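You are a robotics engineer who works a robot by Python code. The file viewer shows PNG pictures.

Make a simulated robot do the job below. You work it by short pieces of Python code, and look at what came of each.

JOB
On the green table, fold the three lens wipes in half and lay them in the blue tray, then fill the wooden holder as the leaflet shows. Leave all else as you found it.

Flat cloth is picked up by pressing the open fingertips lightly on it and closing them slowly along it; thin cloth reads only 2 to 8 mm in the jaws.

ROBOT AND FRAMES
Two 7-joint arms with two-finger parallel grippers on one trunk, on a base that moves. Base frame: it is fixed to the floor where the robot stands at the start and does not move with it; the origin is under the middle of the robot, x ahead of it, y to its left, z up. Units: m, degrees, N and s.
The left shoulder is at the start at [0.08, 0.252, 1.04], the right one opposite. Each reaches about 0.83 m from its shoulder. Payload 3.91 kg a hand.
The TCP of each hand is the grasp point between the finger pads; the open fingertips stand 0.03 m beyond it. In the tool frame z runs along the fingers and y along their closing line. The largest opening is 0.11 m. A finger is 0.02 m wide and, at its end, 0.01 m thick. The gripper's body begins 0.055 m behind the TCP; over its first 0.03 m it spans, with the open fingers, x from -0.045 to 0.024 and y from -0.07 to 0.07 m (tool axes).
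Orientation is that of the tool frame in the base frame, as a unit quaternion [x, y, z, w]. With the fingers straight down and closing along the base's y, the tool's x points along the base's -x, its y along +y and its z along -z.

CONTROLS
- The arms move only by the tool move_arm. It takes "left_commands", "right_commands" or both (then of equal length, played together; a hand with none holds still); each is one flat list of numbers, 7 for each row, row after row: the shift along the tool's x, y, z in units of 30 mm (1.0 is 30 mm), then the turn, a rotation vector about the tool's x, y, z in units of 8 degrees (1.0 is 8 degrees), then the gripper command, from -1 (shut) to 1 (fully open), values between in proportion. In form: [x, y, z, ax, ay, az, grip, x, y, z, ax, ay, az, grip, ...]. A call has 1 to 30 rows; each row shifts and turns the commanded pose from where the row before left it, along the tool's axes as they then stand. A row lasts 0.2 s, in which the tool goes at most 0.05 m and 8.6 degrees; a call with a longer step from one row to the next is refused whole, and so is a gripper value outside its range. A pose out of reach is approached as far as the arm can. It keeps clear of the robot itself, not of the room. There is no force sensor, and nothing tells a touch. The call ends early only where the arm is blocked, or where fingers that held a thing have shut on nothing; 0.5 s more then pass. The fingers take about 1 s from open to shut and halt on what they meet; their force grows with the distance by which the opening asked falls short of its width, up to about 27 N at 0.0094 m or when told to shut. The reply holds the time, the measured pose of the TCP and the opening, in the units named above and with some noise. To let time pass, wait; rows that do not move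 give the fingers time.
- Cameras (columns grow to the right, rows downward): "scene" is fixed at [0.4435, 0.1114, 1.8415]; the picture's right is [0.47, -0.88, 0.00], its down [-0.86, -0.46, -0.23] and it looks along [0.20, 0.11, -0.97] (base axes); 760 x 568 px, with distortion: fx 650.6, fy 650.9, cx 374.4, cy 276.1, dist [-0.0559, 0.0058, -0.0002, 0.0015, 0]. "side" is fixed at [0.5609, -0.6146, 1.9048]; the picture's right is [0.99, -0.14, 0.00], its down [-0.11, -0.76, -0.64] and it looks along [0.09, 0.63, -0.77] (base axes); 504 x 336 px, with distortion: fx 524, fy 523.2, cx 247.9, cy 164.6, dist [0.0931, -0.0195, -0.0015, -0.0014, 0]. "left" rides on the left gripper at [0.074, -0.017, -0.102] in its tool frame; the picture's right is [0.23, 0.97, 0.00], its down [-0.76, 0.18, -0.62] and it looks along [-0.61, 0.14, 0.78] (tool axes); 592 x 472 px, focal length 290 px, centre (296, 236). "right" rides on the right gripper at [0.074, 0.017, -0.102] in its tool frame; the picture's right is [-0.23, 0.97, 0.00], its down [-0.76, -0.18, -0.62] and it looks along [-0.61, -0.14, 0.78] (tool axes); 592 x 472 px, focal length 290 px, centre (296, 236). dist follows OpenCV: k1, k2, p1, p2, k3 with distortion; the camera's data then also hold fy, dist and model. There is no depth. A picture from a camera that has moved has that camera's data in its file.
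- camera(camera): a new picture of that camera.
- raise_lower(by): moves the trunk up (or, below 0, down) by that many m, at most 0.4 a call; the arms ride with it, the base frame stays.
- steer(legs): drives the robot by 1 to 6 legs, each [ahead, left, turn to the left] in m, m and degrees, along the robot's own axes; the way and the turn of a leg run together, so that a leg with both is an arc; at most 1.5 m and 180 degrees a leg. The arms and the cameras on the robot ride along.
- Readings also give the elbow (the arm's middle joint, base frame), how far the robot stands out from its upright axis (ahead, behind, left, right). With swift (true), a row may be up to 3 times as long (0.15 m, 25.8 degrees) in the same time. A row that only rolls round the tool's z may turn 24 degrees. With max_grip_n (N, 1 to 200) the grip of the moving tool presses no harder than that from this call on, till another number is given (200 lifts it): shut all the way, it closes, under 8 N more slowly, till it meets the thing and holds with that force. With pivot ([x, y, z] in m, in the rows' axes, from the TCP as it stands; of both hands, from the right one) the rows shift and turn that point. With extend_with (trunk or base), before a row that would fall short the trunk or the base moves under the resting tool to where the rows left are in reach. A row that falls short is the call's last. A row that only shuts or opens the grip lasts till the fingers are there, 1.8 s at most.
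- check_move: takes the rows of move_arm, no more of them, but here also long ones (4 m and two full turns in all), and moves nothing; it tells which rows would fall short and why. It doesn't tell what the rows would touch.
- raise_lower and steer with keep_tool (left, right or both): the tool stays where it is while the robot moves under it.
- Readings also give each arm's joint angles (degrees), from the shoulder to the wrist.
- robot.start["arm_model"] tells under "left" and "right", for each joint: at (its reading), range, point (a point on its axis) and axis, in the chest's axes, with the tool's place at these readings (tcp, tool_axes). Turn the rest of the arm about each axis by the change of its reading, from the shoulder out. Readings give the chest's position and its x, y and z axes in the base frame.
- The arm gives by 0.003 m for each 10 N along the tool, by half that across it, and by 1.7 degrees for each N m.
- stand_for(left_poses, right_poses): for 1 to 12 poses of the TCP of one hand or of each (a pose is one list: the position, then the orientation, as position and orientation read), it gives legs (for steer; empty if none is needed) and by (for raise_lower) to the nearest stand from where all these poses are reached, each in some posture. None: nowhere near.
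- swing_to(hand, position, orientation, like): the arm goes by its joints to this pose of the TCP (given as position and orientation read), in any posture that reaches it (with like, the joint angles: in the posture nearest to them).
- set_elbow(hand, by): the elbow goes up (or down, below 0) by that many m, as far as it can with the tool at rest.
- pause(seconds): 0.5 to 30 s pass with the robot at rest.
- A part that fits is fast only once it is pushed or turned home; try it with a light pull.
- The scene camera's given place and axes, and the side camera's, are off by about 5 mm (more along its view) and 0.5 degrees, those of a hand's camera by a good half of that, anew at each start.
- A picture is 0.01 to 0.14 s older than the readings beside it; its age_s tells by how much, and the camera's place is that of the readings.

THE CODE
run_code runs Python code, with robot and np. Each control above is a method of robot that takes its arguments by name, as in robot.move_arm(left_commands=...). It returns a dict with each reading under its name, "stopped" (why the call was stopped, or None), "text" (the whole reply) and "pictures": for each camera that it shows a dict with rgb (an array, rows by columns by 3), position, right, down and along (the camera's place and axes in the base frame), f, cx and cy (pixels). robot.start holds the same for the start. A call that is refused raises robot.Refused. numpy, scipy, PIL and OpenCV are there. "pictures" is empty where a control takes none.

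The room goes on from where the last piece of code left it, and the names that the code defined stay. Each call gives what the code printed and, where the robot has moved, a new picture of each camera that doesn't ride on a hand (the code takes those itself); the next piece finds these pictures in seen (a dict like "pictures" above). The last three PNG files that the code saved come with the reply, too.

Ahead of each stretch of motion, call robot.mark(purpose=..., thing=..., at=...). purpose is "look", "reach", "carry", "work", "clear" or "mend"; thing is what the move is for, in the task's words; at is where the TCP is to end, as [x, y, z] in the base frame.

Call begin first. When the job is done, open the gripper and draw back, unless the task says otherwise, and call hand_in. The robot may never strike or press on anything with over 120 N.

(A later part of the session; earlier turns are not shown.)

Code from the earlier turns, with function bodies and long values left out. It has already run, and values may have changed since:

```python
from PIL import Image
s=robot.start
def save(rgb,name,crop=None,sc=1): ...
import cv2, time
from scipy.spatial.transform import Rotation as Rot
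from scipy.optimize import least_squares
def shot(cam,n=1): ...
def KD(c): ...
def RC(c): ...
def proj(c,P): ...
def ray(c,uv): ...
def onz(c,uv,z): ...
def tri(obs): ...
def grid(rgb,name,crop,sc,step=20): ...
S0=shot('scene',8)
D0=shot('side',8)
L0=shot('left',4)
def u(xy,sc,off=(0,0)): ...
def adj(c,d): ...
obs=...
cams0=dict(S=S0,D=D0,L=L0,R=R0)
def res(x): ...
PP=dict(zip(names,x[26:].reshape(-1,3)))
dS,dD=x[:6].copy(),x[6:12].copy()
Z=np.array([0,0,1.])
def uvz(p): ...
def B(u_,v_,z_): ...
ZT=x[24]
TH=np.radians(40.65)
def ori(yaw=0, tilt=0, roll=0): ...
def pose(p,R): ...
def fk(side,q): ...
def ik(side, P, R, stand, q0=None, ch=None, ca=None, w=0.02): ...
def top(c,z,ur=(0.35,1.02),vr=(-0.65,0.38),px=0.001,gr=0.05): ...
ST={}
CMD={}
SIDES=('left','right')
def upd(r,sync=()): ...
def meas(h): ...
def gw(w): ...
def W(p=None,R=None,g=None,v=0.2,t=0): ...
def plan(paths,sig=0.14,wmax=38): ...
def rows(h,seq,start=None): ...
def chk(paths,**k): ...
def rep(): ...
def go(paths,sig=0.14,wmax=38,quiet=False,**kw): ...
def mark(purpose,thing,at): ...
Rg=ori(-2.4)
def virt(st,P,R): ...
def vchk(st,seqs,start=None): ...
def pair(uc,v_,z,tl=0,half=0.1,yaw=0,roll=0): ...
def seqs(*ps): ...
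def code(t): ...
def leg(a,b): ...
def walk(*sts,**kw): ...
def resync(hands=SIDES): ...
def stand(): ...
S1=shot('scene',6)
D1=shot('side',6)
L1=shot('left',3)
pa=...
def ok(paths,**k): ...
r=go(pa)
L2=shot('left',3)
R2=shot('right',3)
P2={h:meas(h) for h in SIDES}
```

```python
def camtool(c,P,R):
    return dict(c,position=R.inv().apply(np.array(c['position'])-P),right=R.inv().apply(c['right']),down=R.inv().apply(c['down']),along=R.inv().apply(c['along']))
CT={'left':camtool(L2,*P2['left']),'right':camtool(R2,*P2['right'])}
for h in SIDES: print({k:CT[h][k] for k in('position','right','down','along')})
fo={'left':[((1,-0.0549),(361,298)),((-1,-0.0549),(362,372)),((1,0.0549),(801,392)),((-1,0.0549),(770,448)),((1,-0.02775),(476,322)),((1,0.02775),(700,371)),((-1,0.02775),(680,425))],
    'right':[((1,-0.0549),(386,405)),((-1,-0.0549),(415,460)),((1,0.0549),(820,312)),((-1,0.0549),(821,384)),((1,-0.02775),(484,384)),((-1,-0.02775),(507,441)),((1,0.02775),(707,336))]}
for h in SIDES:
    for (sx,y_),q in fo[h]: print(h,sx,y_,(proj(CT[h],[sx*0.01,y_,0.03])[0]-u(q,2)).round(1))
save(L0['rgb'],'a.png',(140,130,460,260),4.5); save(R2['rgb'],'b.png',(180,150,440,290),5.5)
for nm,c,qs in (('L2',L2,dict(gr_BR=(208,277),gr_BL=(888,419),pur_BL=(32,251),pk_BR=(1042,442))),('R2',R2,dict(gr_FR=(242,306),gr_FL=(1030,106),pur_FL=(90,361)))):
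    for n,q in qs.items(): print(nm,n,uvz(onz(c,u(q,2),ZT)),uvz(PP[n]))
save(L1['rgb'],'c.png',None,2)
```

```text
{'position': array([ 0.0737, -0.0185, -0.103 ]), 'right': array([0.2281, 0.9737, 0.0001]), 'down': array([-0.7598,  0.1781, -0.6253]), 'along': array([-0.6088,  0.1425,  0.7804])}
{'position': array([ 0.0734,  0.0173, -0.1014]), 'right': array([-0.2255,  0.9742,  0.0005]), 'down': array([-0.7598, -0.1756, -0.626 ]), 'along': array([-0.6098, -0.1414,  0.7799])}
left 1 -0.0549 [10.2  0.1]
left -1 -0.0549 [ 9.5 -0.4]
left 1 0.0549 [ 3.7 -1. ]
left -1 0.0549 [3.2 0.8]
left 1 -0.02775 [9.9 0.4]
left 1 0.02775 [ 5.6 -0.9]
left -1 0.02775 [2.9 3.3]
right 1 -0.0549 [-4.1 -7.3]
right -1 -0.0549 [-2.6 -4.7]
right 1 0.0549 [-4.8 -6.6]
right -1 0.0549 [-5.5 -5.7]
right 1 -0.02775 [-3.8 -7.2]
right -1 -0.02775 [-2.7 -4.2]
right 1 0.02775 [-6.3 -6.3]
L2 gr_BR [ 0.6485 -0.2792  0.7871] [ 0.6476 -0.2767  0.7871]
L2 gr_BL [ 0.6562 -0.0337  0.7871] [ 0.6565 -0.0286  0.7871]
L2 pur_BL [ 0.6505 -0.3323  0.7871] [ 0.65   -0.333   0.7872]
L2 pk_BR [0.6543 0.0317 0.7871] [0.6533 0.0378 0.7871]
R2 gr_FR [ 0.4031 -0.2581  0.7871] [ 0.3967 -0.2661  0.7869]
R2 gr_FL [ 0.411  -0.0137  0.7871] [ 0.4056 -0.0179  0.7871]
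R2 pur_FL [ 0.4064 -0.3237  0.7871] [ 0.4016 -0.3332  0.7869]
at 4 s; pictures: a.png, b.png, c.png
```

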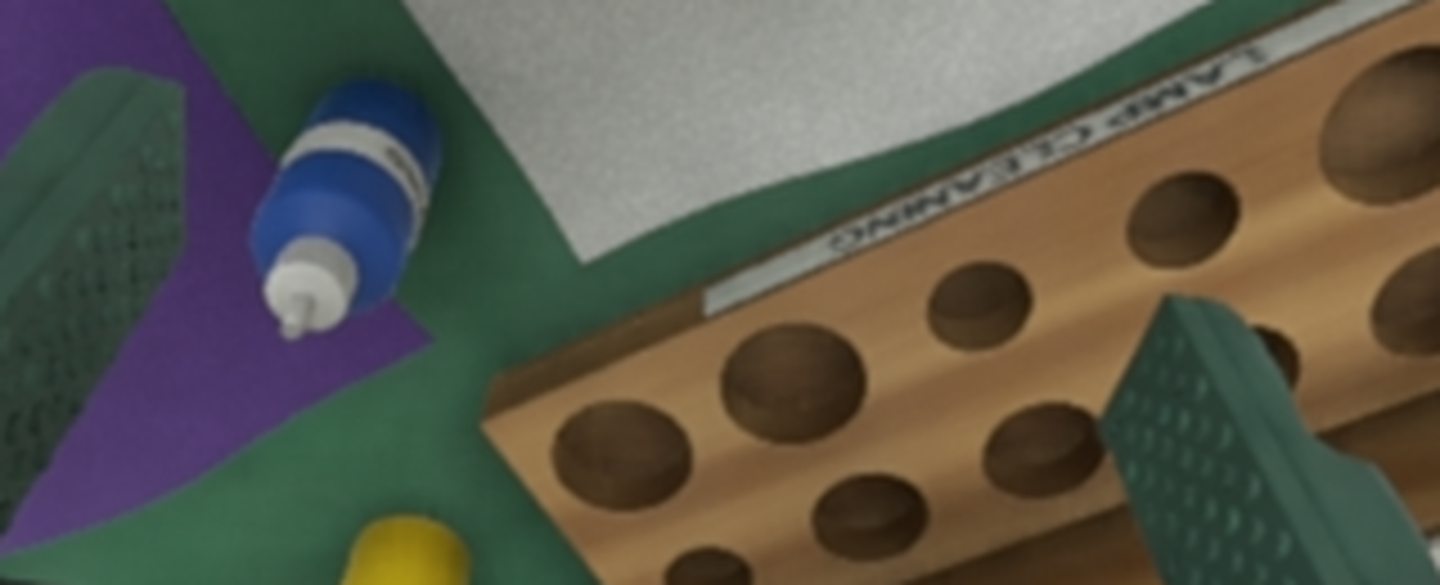

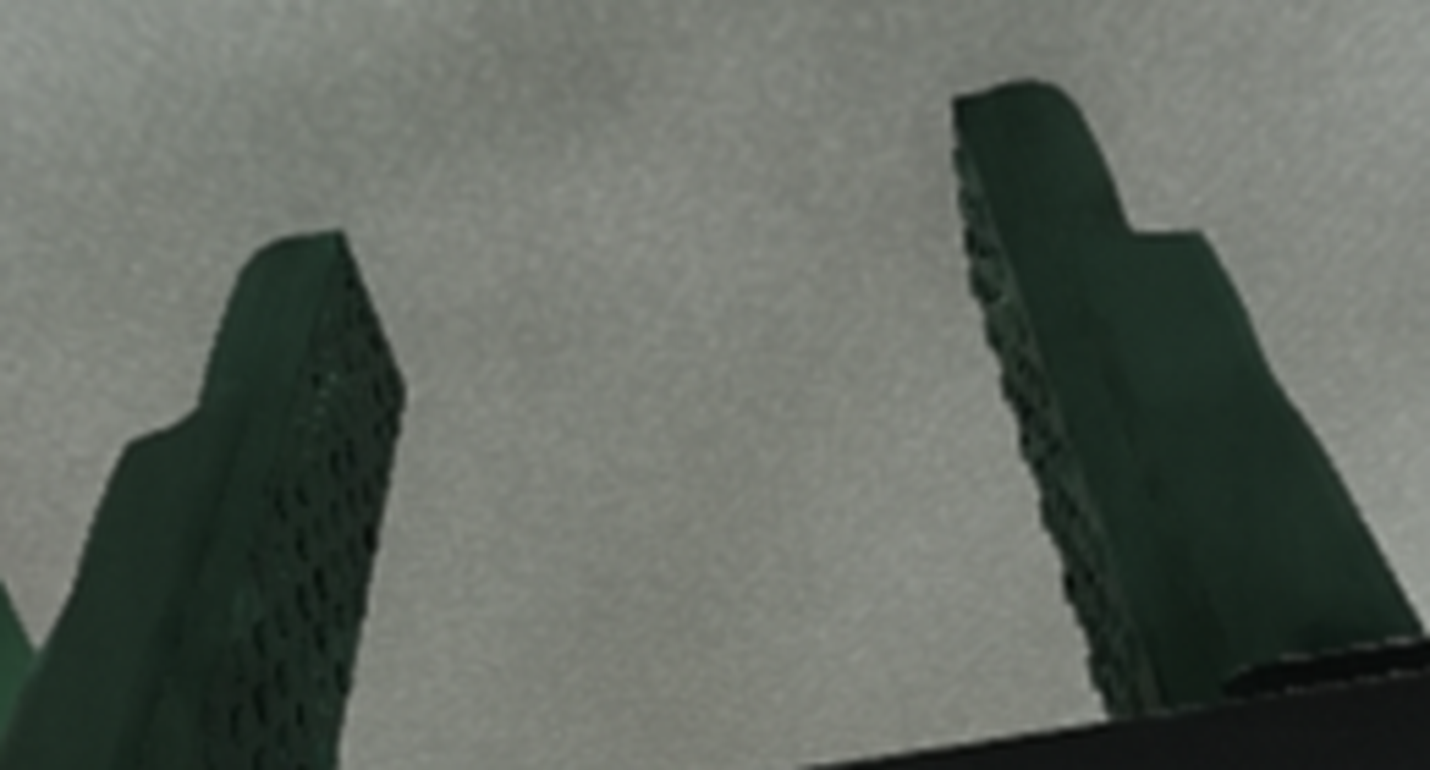

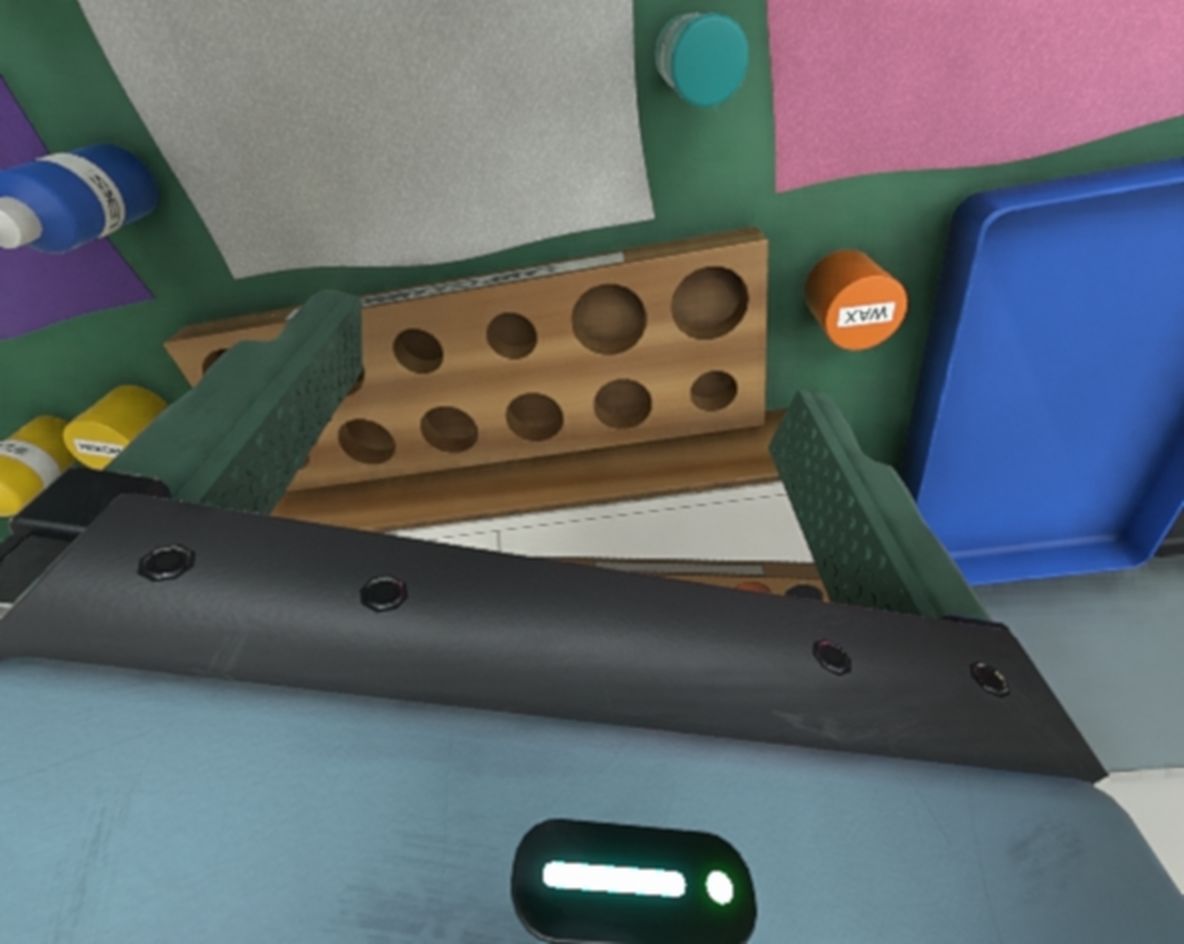

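```python
for i in range(3):
    c=robot.camera(camera='left')['pictures']['left']; print(c['position'],c['along'],c['right'])
def nomcam(h):
    sg=1 if h=='left' else -1
    d=dict(position=np.array([0.0737,-0.0173*sg,-0.1022]),right=np.array([0.228*sg,0.9737,0]),down=np.array([-0.7598,0.178*sg,-0.6254]),along=np.array([-0.609,0.1426*sg,0.7803]),f=290.1,cx=296.,cy=236.)
    d['right'],d['down'],d['along']=RC(d); return d
NOM={h:nomcam(h) for h in SIDES}
def toolof(c,h):
    R=Rot.from_matrix(RC(c).T@RC(NOM[h])); return np.array(c['position'])-R.apply(NOM[h]['position']),R
def place(ct,P,R,rgb=None):
    return dict(ct,position=P+R.apply(ct['position']),right=R.apply(ct['right']),down=R.apply(ct['down']),along=R.apply(ct['along']),rgb=rgb)
print(toolof(L2,'left')[0],P2['left'][0],toolof(R2,'right')[0],P2['right'][0])
add={'L1':dict(gr_BR=(235,278),gr_BL=(654,217),pur_BL=(154,297),pk_BR=(776,192),hF4=(418,350),hF3=(511,335),hF2=(608,318),hF1=(709,302),hB5=(367,441),hB4=(449,429),hB3=(534,416),hB2=(622,403),hB1=(713,390),hcFR=(165,343),hcFL=(767,239),teal=(708,59),orange=(866,313)),
'L2':dict(gr_BR=(208,277),gr_BL=(888,419),pur_BL=(32,251),pk_BR=(1042,442),hcFR=(23,347),hcFL=(1028,508),hF4=(490,488),hF3=(640,509),orange=(1096,629)),
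'R2':dict(gr_FR=(242,306),gr_FL=(1030,106),pur_FL=(90,361)),
'L':dict(hF2=(905,315),hF1=(1016,268),hB1=(1021,354))}
for c,d in add.items():
    for n,q in d.items(): obs.setdefault(n,{})[c]=u(q,2)
# L1 row indexing check
cams0.update(L1=L1,L2=L2,R2=R2)
for n in ('hB5','hB4','hB3','hB2','hF4','hF3'): print(n,proj(L1,PP[n])[0]*2)
```

```text
[0.5325 0.2341 0.9744] [ 0.388   0.492  -0.7793] [-0.7862  0.618  -0.0012]
[0.5325 0.2341 0.9744] [ 0.388   0.492  -0.7793] [-0.7862  0.618  -0.0012]
[0.5325 0.2341 0.9744] [ 0.388   0.492  -0.7793] [-0.7862  0.618  -0.0012]
[0.5794 0.2937 0.8723] [0.5787 0.2946 0.8715] [0.4211 0.1725 0.8719] [0.4209 0.1721 0.8727]
hB5 [368.7147 441.038 ]
hB4 [451.1646 427.9808]
hB3 [537.7633 415.6386]
hB2 [625.717 401.504]
hF4 [419.5955 348.6087]
hF3 [513.4835 333.0584]
at 4 s; pictures: none, as the robot has not moved
```

```python
def bundle():
    names=[n for n in obs if len(obs[n])>1]; hk=[c for c in cams0 if c[0] in 'LR']; hs={c:('left' if c[0]=='L' else 'right') for c in hk}
    tp={c:toolof(cams0[c],hs[c]) for c in hk}
    P0=np.array([tri([(cams0[c],p) for c,p in obs[n].items()])[0] for n in names])
    n0=12+12+12+6*len(hk)
    def unpack(x):
        cs={'S':adj(S0,x[:6]),'D':adj(D0,x[6:12])}
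        ct={h:adj(NOM[h],x[12+6*i:18+6*i]) for i,h in enumerate(SIDES)}; off={}
        for i,c in enumerate(hk):
            d=x[24+6*SIDES.index(hs[c]):][:6]+x[36+6*i:42+6*i]; off[c]=d
            cs[c]=place(ct[hs[c]],tp[c][0]+d[:3],Rot.from_rotvec(d[3:])*tp[c][1])
        return cs,ct,off
    pr=np.r_[[0.005]*3,[0.009]*3,[0.005]*3,[0.009]*3,([0.003]*3+[0.005]*3)*2,([0.002]*3+[0.004]*3)*2,([0.0012]*3+[0.003]*3)*len(hk)]
    def res(x):
        cs,ct,_=unpack(x); zt,zh,hw,dw=x[n0:n0+4]; P=x[n0+4:].reshape(-1,3); r=list(x[:n0]/pr)+[(hw-0.01)/0.001,dw/0.0007]
        for h in SIDES:
            for (sx,y_),q in fo[h]: r+=list((proj(ct[h],[sx*hw,y_+np.sign(y_)*dw,0.03])[0]-u(q,2))/0.8)
        for n,p in zip(names,P):
            for c,q in obs[n].items(): r+=list((proj(cs[c],p)[0]-q)/(0.35 if c in 'SD' else 0.6))
            if n[:3] in('pur','gr_','pk_'): r.append((p[2]-zt)/0.0007)
            if n[0]=='h': r.append((p[2]-zh)/0.0003)
        return np.array(r)
    sol=least_squares(res,np.r_[np.zeros(n0),0.787,0.812,0.01,0,P0.ravel()],loss='soft_l1',x_scale=0.001,max_nfev=40)
    x=sol.x; cs,ct,off=unpack(x); print('cost',sol.cost,x[n0:n0+4])
    for nm,i in(('S',0),('D',6),('camL',12),('camR',18)): print(nm,(x[i:i+3]*1000).round(1),np.degrees(x[i+3:i+6]).round(2))
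    for c,d in off.items(): print(c,(uvz(d[:3])*1000).round(1),np.degrees(uvz(d[3:])).round(2))
    return x,cs,ct,off,dict(zip(names,x[n0+4:].reshape(-1,3))),x[n0:n0+4]
t0=time.time(); xb,CS,CT,OFF,PP,zz=bundle(); print(time.time()-t0)
dS,dD=xb[:6],xb[6:12]; ZT,ZH=zz[:2]
for h in SIDES:
    print([(proj(CT[h],[sx*zz[2],y_+np.sign(y_)*zz[3],0.03])[0]-u(q,2)).round(1) for (sx,y_),q in fo[h]])
for n in PP: print(n,uvz(PP[n]))
```

```text
cost 39.75167600821128 [0.7824 0.8076 0.0095 0.0009]
S [ 5.3  4.1 -1. ] [ 0.25 -0.25  0.06]
D [-3.  -3.3  0.7] [-0.1  -0.32 -0.  ]
camL [-0.2  2.2  0.5] [-0.    0.   -0.13]
camR [ 2.4 -1.1  1.2] [-0.21  0.13  0.03]
L [ 1.   1.5 -0. ] [0.02 0.07 0.13]
R [-0.5 -1.5 -0.6] [ 0.02  0.08 -0.08]
L1 [0.2 1.9 0.4] [0.   0.06 0.04]
L2 [ 0.5  1.9 -0. ] [ 0.08  0.05 -0.04]
R2 [-1.5 -2.4  0.4] [-0.03  0.09 -0.11]
20.260109663009644
[array([-0.2,  0.1]), array([-0. , -1.7]), array([-0.4, -0.4]), array([0.1, 0.1]), array([0.4, 0.4]), array([ 0.9, -0.3]), array([-0.9,  2.7])]
[array([ 0.1, -0.3]), array([0.4, 0. ]), array([0.6, 0.2]), array([-0.2, -1.4]), array([-0.3, -0.1]), array([-0. ,  0.7]), array([-0.4,  0.4])]
pur_BL [ 0.6529 -0.3321  0.7819]
pur_BR [ 0.6555 -0.5809  0.7825]
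pur_FR [ 0.4047 -0.5804  0.7824]
pur_FL [ 0.4024 -0.3321  0.7822]
gr_BR [ 0.6503 -0.2765  0.7828]
gr_FR [ 0.3986 -0.2646  0.7823]
gr_FL [ 0.4076 -0.0152  0.7824]
gr_BL [ 0.6596 -0.0264  0.7825]
pk_FR [0.405  0.0397 0.7825]
pk_BR [0.6576 0.0407 0.7824]
hB6 [ 0.7622 -0.2921  0.8076]
hB5 [ 0.7621 -0.2339  0.8076]
hB4 [ 0.7617 -0.176   0.8076]
hB3 [ 0.7619 -0.1177  0.8076]
hB2 [ 0.7615 -0.0598  0.8076]
hF6 [ 0.7037 -0.2918  0.8076]
hF5 [ 0.7034 -0.234   0.8076]
hF4 [ 0.7032 -0.1757  0.8076]
hF3 [ 0.7032 -0.1179  0.8076]
hcFR [ 0.6726 -0.3233  0.8077]
hcFL [0.6737 0.0299 0.8075]
leafBR [ 0.8046 -0.358   0.8532]
white [ 0.9496 -0.5602  0.8256]
black [ 0.9046 -0.4197  0.8264]
yjar [ 0.7259 -0.3903  0.8258]
pinktube [ 0.7772 -0.5635  0.8601]
bvial [ 0.8729 -0.557   0.8507]
rvial [ 0.4927 -0.2932  0.8499]
teal [ 0.5847 -0.0048  0.861 ]
ybot [ 0.7347 -0.4611  0.8806]
pbot [ 0.6856 -0.5635  0.8788]
bbot [ 0.5904 -0.3065  0.8812]
rbot [0.4914 0.0009 0.8844]
hF2 [ 0.7031 -0.0598  0.8076]
hF1 [ 0.7032 -0.0014  0.8076]
hB1 [ 0.762  -0.0017  0.8076]
orange [0.7155 0.0793 0.8268]
at 4 s; pictures: none, as the robot has not moved
```

```python
def camtcp(h):
    c=robot.camera(camera=h)['pictures'][h]; return toolof(c,h)
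def ce():
    for h in SIDES:
        p,R=camtcp(h); print(' cam',h,uvz(p),(uvz(p-CMD[h][0])*1000).round(1))
ce()
Rg=ori(-2.5)
pl_,pr_=B(0.637,-0.1544,0.811),B(0.4345,-0.1398,0.811)
mark('reach','grey lens wipe',pl_)
go({'left':[W(pl_+Z*0.012,Rg,v=0.1),W(pl_,v=0.025)],'right':[W(pr_+Z*0.012,Rg,v=0.1),W(pr_,v=0.025)]})
ce()
L3=shot('left',2); R3=shot('right',2); save(L3['rgb'],'b.png',(0,0,592,330),2); save(R3['rgb'],'c.png',(0,0,592,330),2)
```

```text
cam left [ 0.6309 -0.1547  0.8723] [-0.1 -1.7  0.3]
 cam right [ 0.4319 -0.1435  0.8719] [ 0.9  0.5 -0.1]
left [ 0.6371 -0.1546  0.8148] err mm [ 0.1 -0.2  3.8] rot [-0.1 -0.2 -0.1] w 0.0555 [131.5, 24.0, -108.9, 81.7, -80.4, 75.7, -104.4] elb [0.55 0.13 1.08]
right [ 0.4352 -0.1396  0.8139] err mm [0.7 0.2 2.9] rot [-0.1 -0.2  0.1] w 0.0555 [125.2, 2.5, -97.9, 101.5, -90.0, 82.1, -101.7] elb [ 0.33 -0.43  1.05]
t 6.1 stand [  0.0442  -0.0468 -22.8909] chest [0.1237, 0.0109, 1.0516]
 cam left [ 0.6372 -0.1557  0.8153] [ 0.2 -1.3  4.3]
 cam right [ 0.4358 -0.1398  0.8132] [1.3 0.  2.2]
at 6 s; pictures: scene, side, b.png, c.png
```

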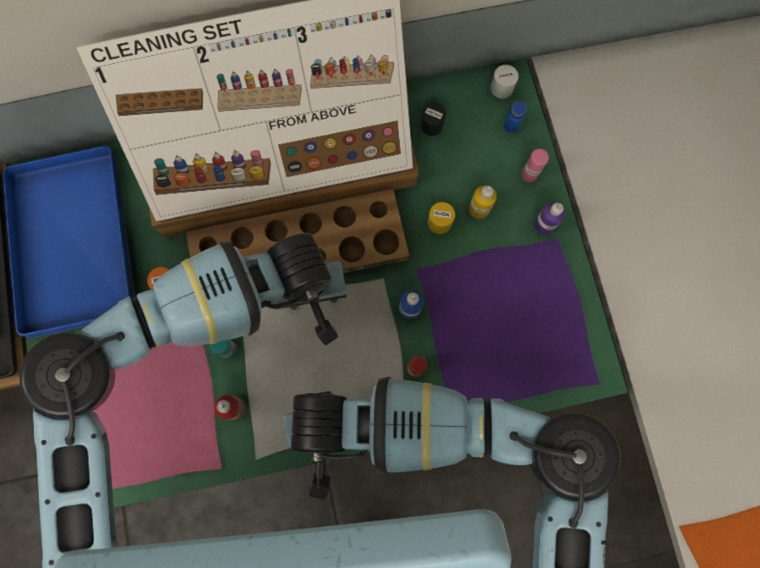

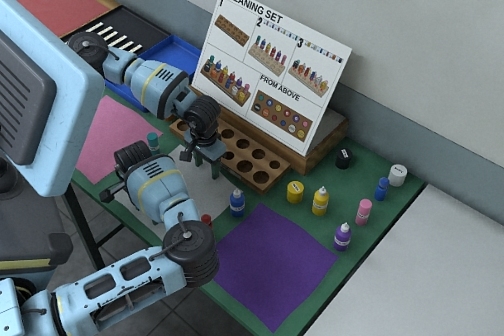

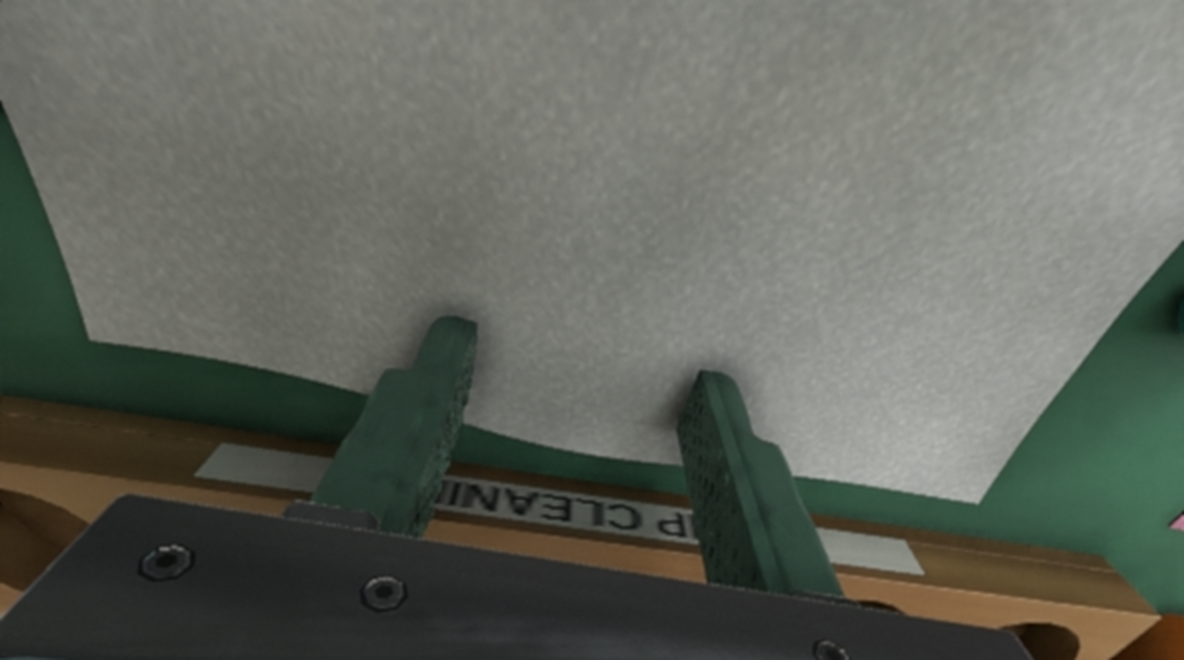

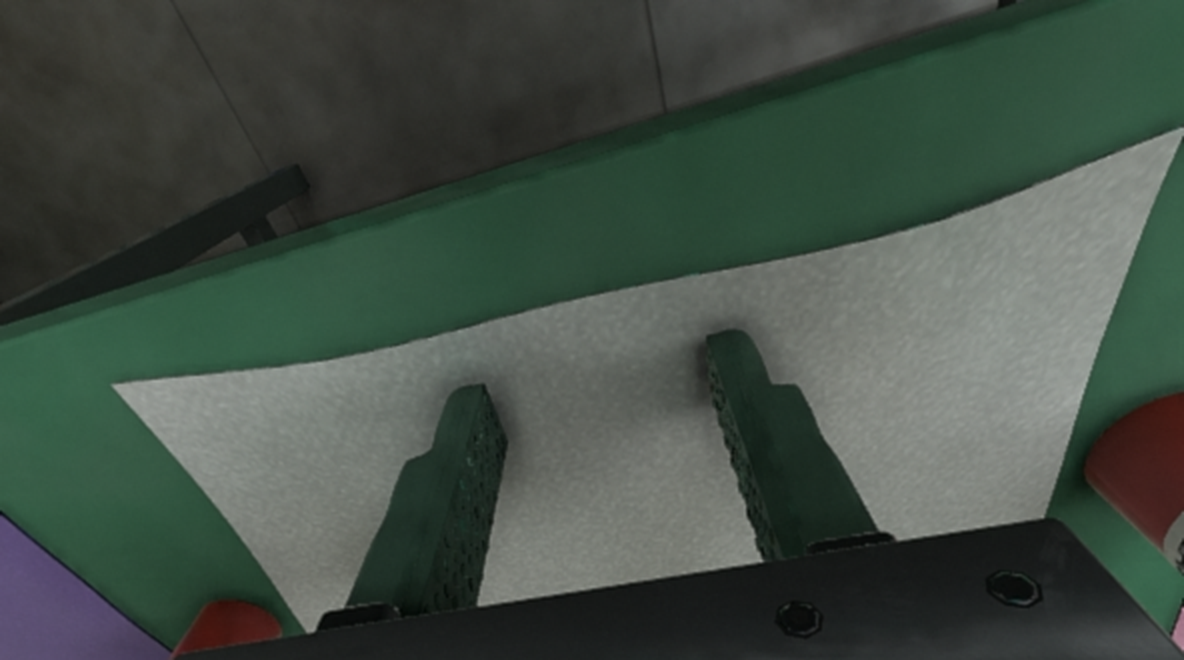

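```python
mark('work','grey lens wipe',CMD['left'][0])
go({'left':[W(CMD['left'][0]+Z*0.001,g=-1,t=2.0)],'right':[W(g=-1,t=2.0)]},sig=0.06)
L4=shot('left',2); R4=shot('right',2); save(L4['rgb'],'b.png',(0,0,592,330),2); save(R4['rgb'],'c.png',(0,0,592,330),2)
```

```text
left [ 0.6375 -0.1549  0.8149] err mm [ 0.5 -0.5  2.9] rot [0.3 0.  0.3] w 0.003 [131.5, 23.8, -108.8, 81.3, -80.3, 76.1, -104.3] elb [0.55 0.13 1.07]
right [ 0.4349 -0.14    0.8139] err mm [ 0.4 -0.2  2.9] rot [ 0.1 -0.3  0. ] w 0.0023 [125.1, 2.7, -97.8, 101.8, -90.2, 82.0, -101.6] elb [ 0.33 -0.43  1.05]
t 14.8 stand [  0.0443  -0.0468 -22.8927] chest [0.1239, 0.011, 1.0515]
at 15 s; pictures: scene, side, b.png, c.png
```

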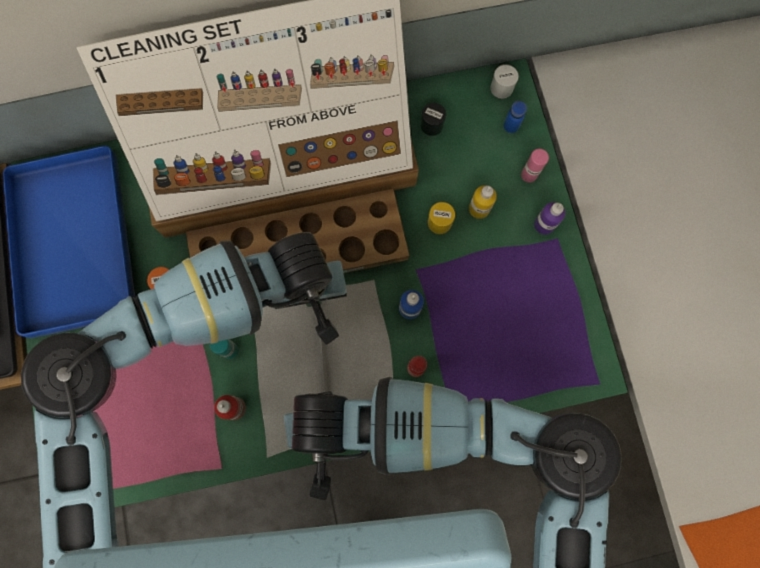

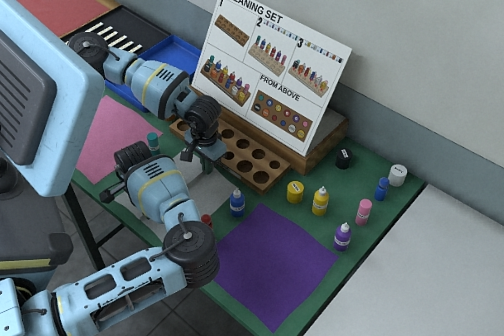

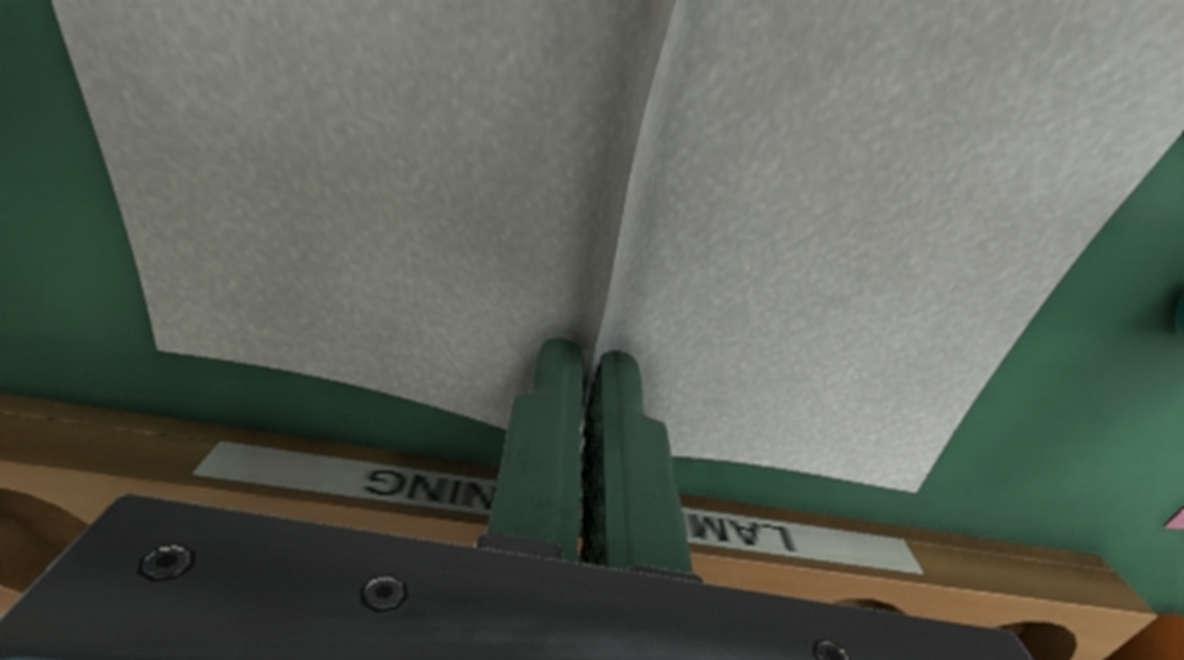

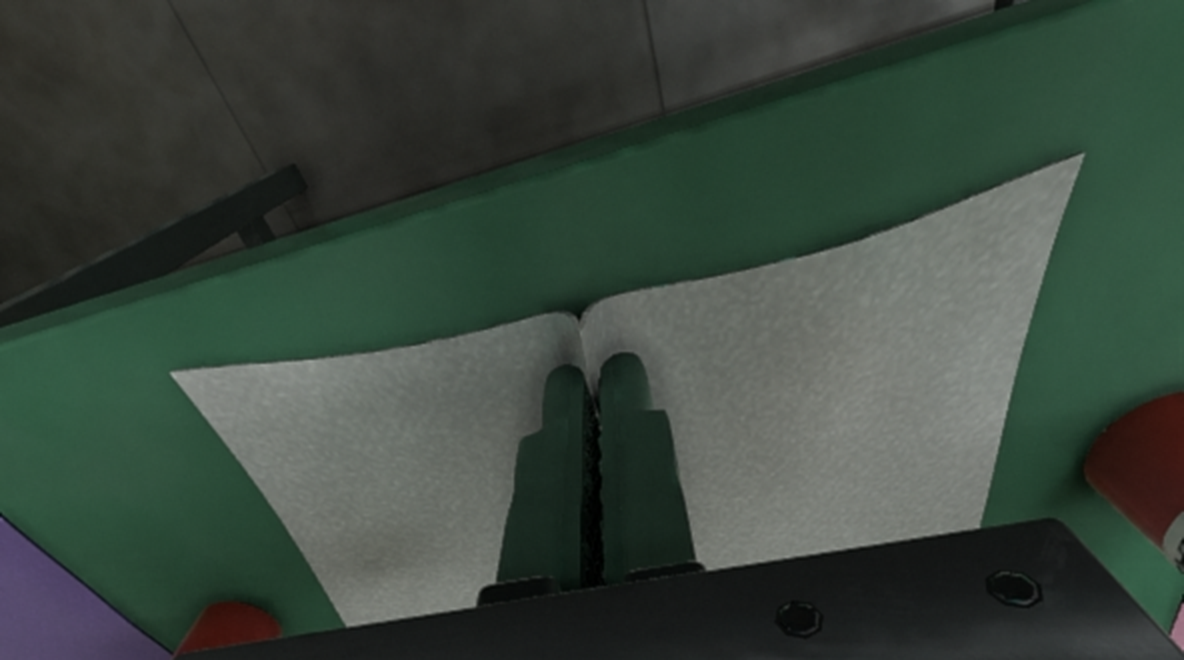

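```python
NOM={'left':camtool(L4,*meas('left')),'right':camtool(R4,*meas('right'))}
for h in SIDES: NOM[h].pop('rgb'); print(NOM[h])
d=CMD['left'][0]-CMD['right'][0]; print(uvz(d))
pa={'left':[W(B(0.637,-0.1544,0.90),v=0.12),W(B(0.661,-0.148,1.04),ori(0),v=0.15)],
    'right':[W(B(0.4345,-0.1398,0.899),v=0.12),W(B(0.459,-0.1425,1.039),ori(0),v=0.15)]}
if ok(pa):
    mark('work','grey lens wipe',pa['left'][-1]['p']); go(pa)
    L5=shot('left',2); R5=shot('right',2); save(L5['rgb'],'b.png',(0,0,592,330),2); save(R5['rgb'],'c.png',(0,0,592,330),2)
    save(shot('side',4)['rgb'],'a.png',(60,20,330,270),4)
```

```text
{'position': array([ 0.0736, -0.0183, -0.1027]), 'right': array([0.2288, 0.9735, 0.0015]), 'down': array([-0.759 ,  0.1794, -0.6258]), 'along': array([-0.6096,  0.1422,  0.7799]), 'f': 290.1, 'cx': 296.0, 'cy': 236.0, 'age_s': 0.034}
{'position': array([ 0.0731,  0.017 , -0.1015]), 'right': array([-0.2239,  0.9747,  0.001 ]), 'down': array([-0.7609, -0.1742, -0.6251]), 'along': array([-0.6091, -0.1407,  0.7806]), 'f': 290.1, 'cx': 296.0, 'cy': 236.0, 'age_s': 0.047}
[ 0.2025 -0.0146  0.001 ]
rows 11 every row is in reach
left [ 0.6606 -0.1489  1.0402] err mm [-0.4 -0.9  0.2] rot [0.  0.  0.1] w 0.0027 [147.9, 20.4, -99.5, 65.6, -68.8, 98.8, -112.2] elb [0.52 0.12 1.17]
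right [ 0.4593 -0.1423  1.04  ] err mm [0.3 0.2 1. ] rot [ 0.1 -0.  -0. ] w 0.0023 [142.8, 0.4, -79.2, 86.7, -70.9, 101.3, -112.8] elb [ 0.32 -0.41  1.16]
t 17.5 stand [  0.0443  -0.0468 -22.8927] chest [0.124, 0.0112, 1.0542]
at 18 s; pictures: scene, side, b.png, c.png, a.png
```

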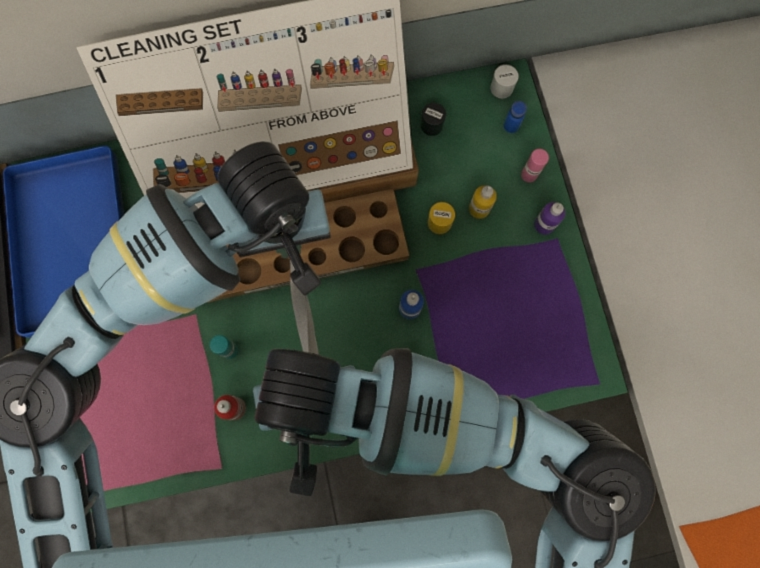

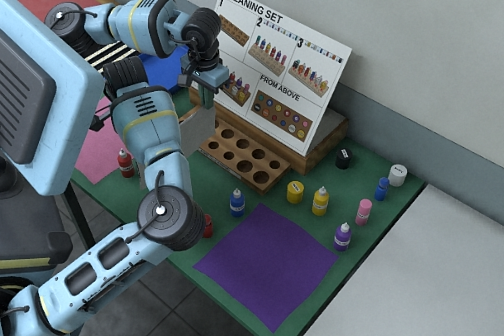

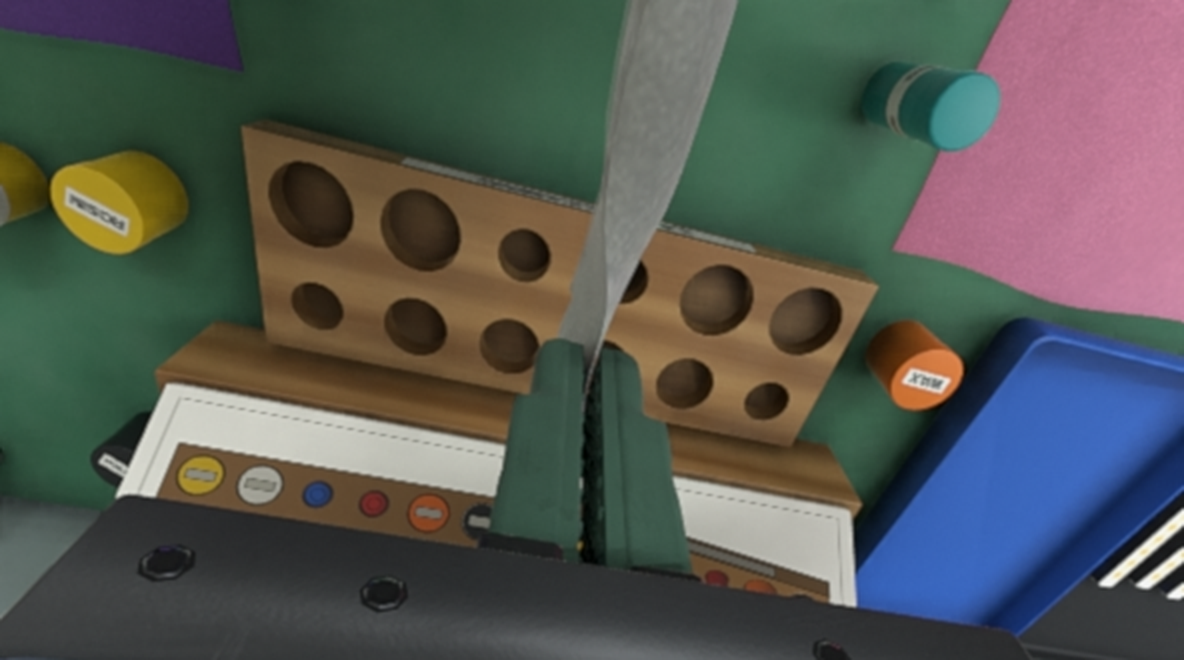

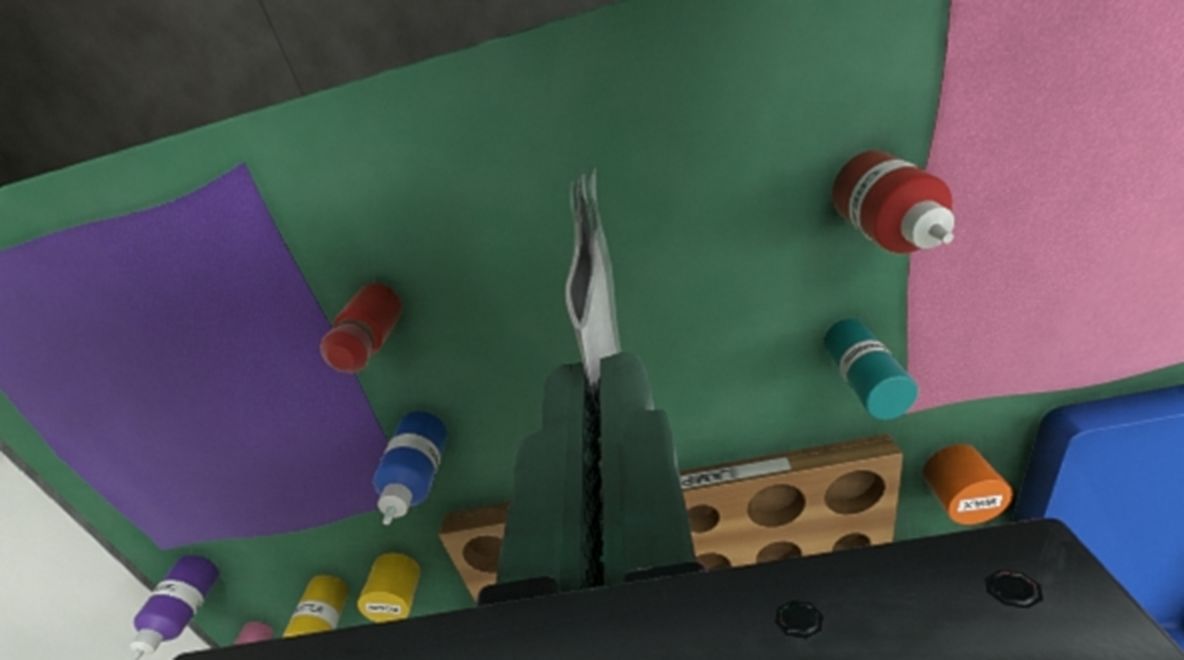

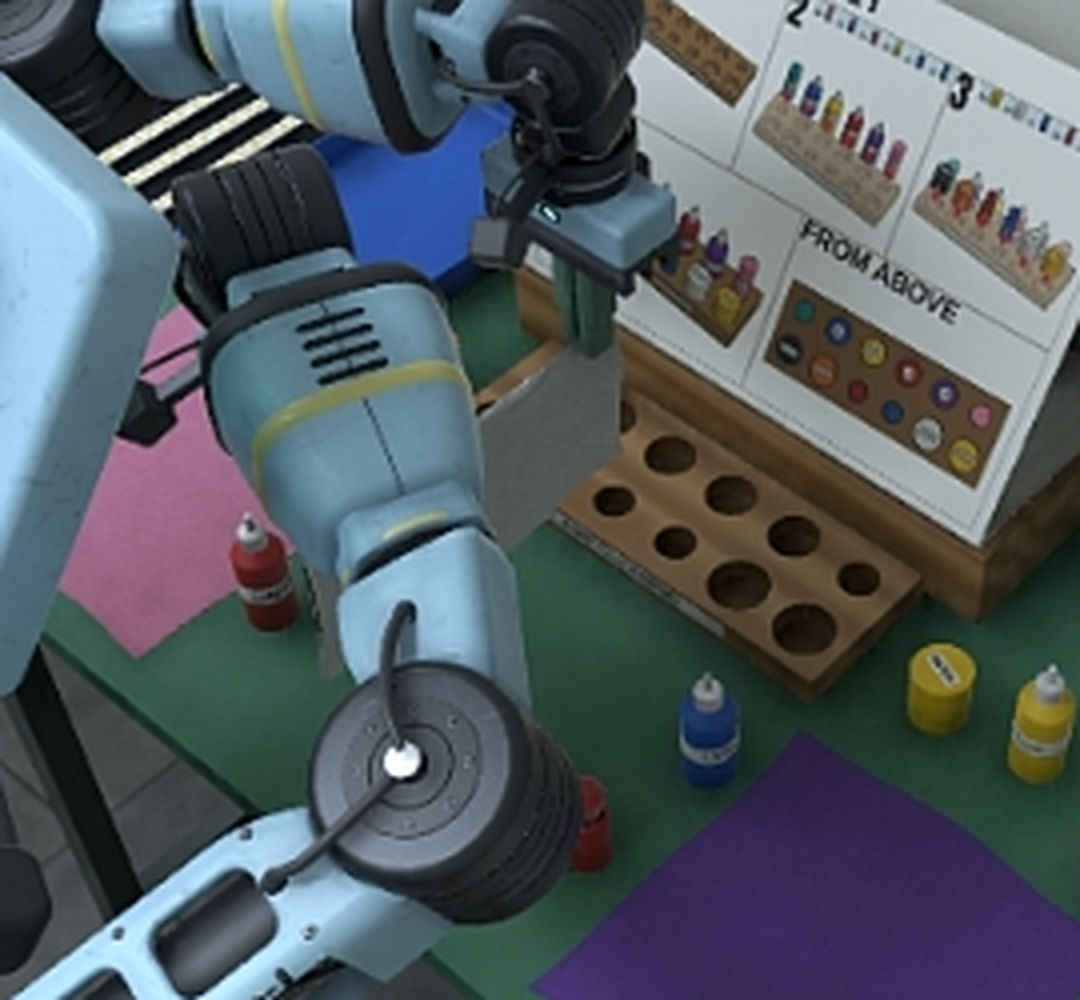

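```python
for h in SIDES: NOM[h].pop('age_s',None)
# true hand-camera in tool frame from fingertip fit
def handcam(c,h,off=None):
    P,R=toolof(c,h)
    if off is not None: P=P+off
    return place(CT[h],P,R,c['rgb'])
Sa,Da=adj(S0,dS),adj(D0,dD)
print('near bottom',uvz(tri([(Da,u((335,680),4,(60,20))),(handcam(R5,'right'),u((577,178),2))])[0]))
def onv(c,q,v_):
    d=uvz(ray(c,q)[0]); o=uvz(c['position']); return o+d*(v_-o[1])/d[1]
print('far bottom',onv(Da,u((620,450),4,(60,20)),-0.148))
OL=B(0.0005,0.0008,0.0005); OR=B(-0.001,-0.0025,-0.0003)
ims=[top(c,ZT+0.03,ur=(0.63,1.02),vr=(0.08,0.37),px=0.0006) for c in (Sa,handcam(L1,'left',OL),handcam(L5,'left',OL))]
Image.fromarray(np.hstack(ims)).save('a.png')
ims=[top(c,ZT+0.003,ur=(0.63,1.02),vr=(0.08,0.37),px=0.0006) for c in (Sa,handcam(L1,'left',OL),adj(D1,dD))]
Image.fromarray(np.hstack(ims)).save('b.png')
```

```text
near bottom [ 0.4339 -0.1447  0.8901]
far bottom [ 0.6833 -0.148   0.897 ]
at 18 s; pictures: a.png, b.png
```

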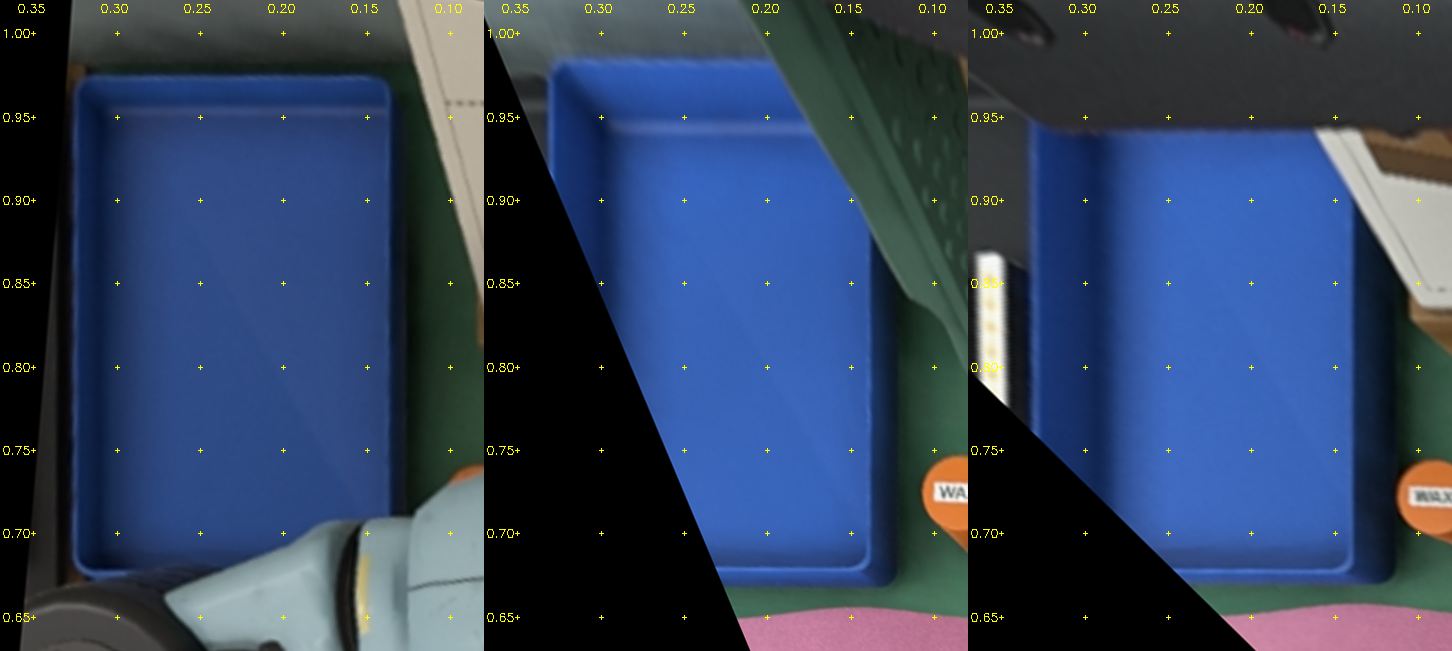

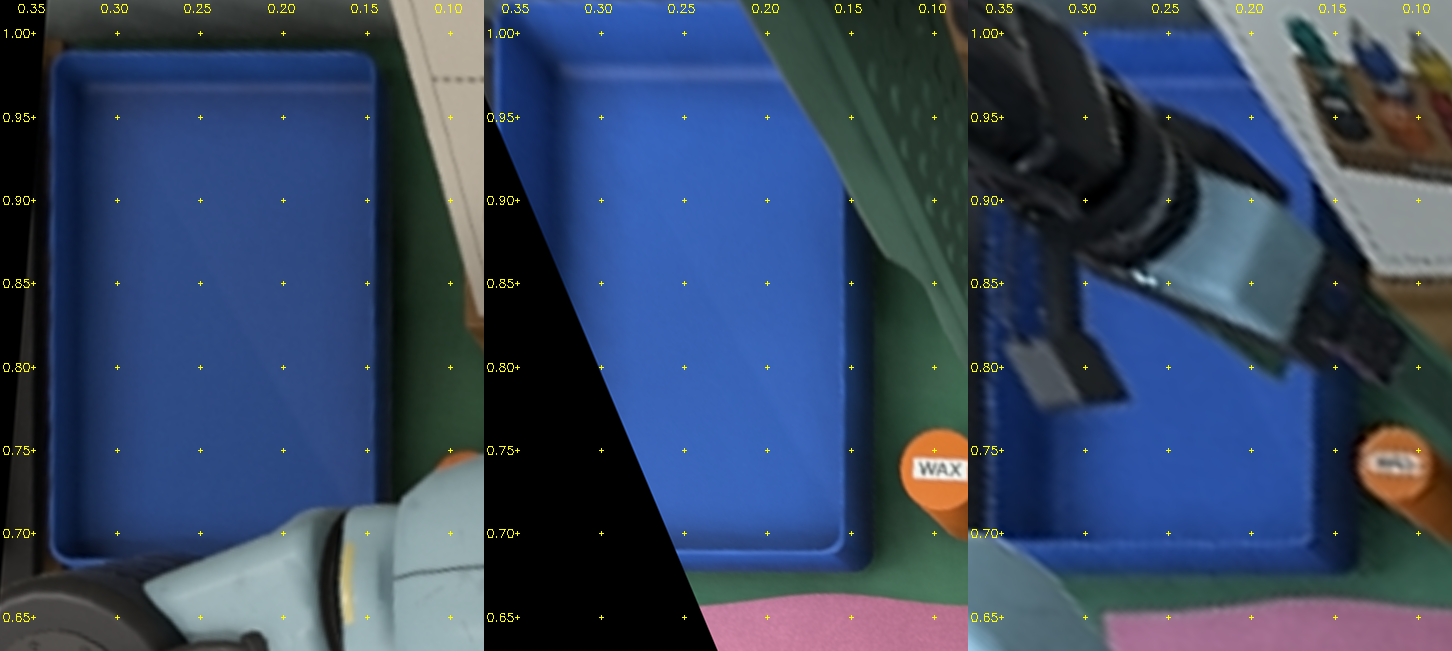

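```python
def line_uz(c,qs):
    o=uvz(c['position']); ds=[uvz(ray(c,q)[0]) for q in qs]; return o[[0,2]],np.array([d[0]/-d[2] for d in ds])
oS,kS=line_uz(Sa,[u((810,45),2),u((1080,0),2),u((0,208),2),u((180,170),2)])
oD,kD=line_uz(Da,[u((1030,252),3),u((1510,477),3),u((570,2),3)])
print(kS,kD)
k1,k2=kS.mean(),kD.mean(); z_=(oD[0]+k2*oD[1]-oS[0]-k1*oS[1])/(k2-k1); print('wall line u,z',oS[0]+k1*(oS[1]-z_),z_)
print('leaf BL',uvz(tri([(Sa,u((312,443),2)),(handcam(L5,'left',OL),u((851,511),2))])[0]))
print('leaf TL at v=.073',onv(Sa,u((154,96),2),0.073),' TR at v=-.358',onv(Da,u((1056,148),3),-0.358))
def lay_seq(uc,zf,tl,va=0.296,sg=-1):
    return [pair(uc,va,zf+0.19,tl,0.101),pair(uc,va,zf+0.152,tl,0.101),pair(uc,va+sg*0.03,zf+0.127,tl,0.101),pair(uc,va+sg*0.11,zf+0.048,tl,0.101),pair(uc,va+sg*0.122,zf+0.038,tl,0.101),pair(uc,va+sg*0.135,zf+0.08,tl,0.101)]
for st in [(0.22,0.345,-23),(0.22,0.33,-20),(0.235,0.345,-23),(0.21,0.33,-20),(0.20,0.33,-20)]:
    for tl in (0,8):
        print(st,tl,vchk(st,seqs(*lay_seq(0.82,0.785,tl))))
```

```text
[0.6629 0.6586 0.6628 0.6627] [1.0333 1.058  1.038 ]
wall line u,z 0.9836033526581968 0.9824036553605935
leaf BL [0.8007 0.0622 0.8601]
leaf TL at v=.073 [0.9739 0.073  1.0867]  TR at v=-.358 [ 0.9498 -0.358   1.1173]
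(0.22, 0.345, -23) 0 left hand would fall short: row 5, 6 (row 5: the arm is stretched; short by 0.007 m and 0.0 degrees; the last pose is in reach with the trunk moved by -0.15 m) | right hand would fall short: row 1, 2 (row 1: the arm would meet the robot's body; short by 0.034 m and 0.0 degrees; another posture of the arm reaches the last pose)
(0.22, 0.345, -23) 8 every row is in reach
(0.22, 0.33, -20) 0 left hand would fall short: row 4, 5, 6 (row 4: the arm is stretched; short by 0.005 m and 0.0 degrees; no clear posture reaches the last pose from here; it does with the base 0.1 m ahead and 0.0 to the left; it does with the tool turned by [18.0, -24.0, 0.0] degrees about the base axes) | right hand would fall short: row 1 (row 1: the arm would meet the robot's body; short by 0.02 m and 1.0 degrees; another posture of the arm reaches the last pose)
(0.22, 0.33, -20) 8 every row is in reach
(0.235, 0.345, -23) 0 right hand would fall short: row 1 (row 1: the arm would meet the robot's body; short by 0.021 m and 0.0 degrees; another posture of the arm reaches the last pose)
(0.235, 0.345, -23) 8 every row is in reach
(0.21, 0.33, -20) 0 left hand would fall short: row 4, 5, 6 (row 4: the arm is stretched; short by 0.026 m and 0.0 degrees; no clear posture reaches the last pose from here; it does with the base 0.1 m ahead and 0.0 to the left; it does with the tool turned by [18.0, -24.0, 0.0] degrees about the base axes) | right hand would fall short: row 1, 2 (row 1: the arm would meet the robot's body; short by 0.028 m and 1.0 degrees; another posture of the arm reaches the last pose)
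(0.21, 0.33, -20) 8 left hand would fall short: row 6 (row 6: the arm is stretched; short by 0.009 m and 0.0 degrees; the last pose is in reach with the trunk moved by -0.05 m)
(0.2, 0.33, -20) 0 left hand would fall short: row 4, 5, 6 (row 4: joint 4 at its end (1 is at the shoulder); short by 0.051 m and 0.0 degrees; no clear posture reaches the last pose from here; it does with the base 0.1 m ahead and 0.0 to the left; it does with the tool turned by [-4.0, -30.0, 0.0] degrees about the base axes) | right hand would fall short: row 1, 2 (row 1: the arm would meet the robot's body; short by 0.038 m and 1.0 degrees; another posture of the arm reaches the last pose)
(0.2, 0.33, -20) 8 left hand would fall short: row 5, 6 (row 5: the arm is stretched; short by 0.008 m and 0.0 degrees; the last pose is in reach with the trunk moved by -0.15 m) | right hand would fall short: row 1 (row 1: the arm would meet the robot's body; short by 0.016 m and 1.0 degrees; another posture of the arm reaches the last pose)
at 18 s; pictures: scene, side
```

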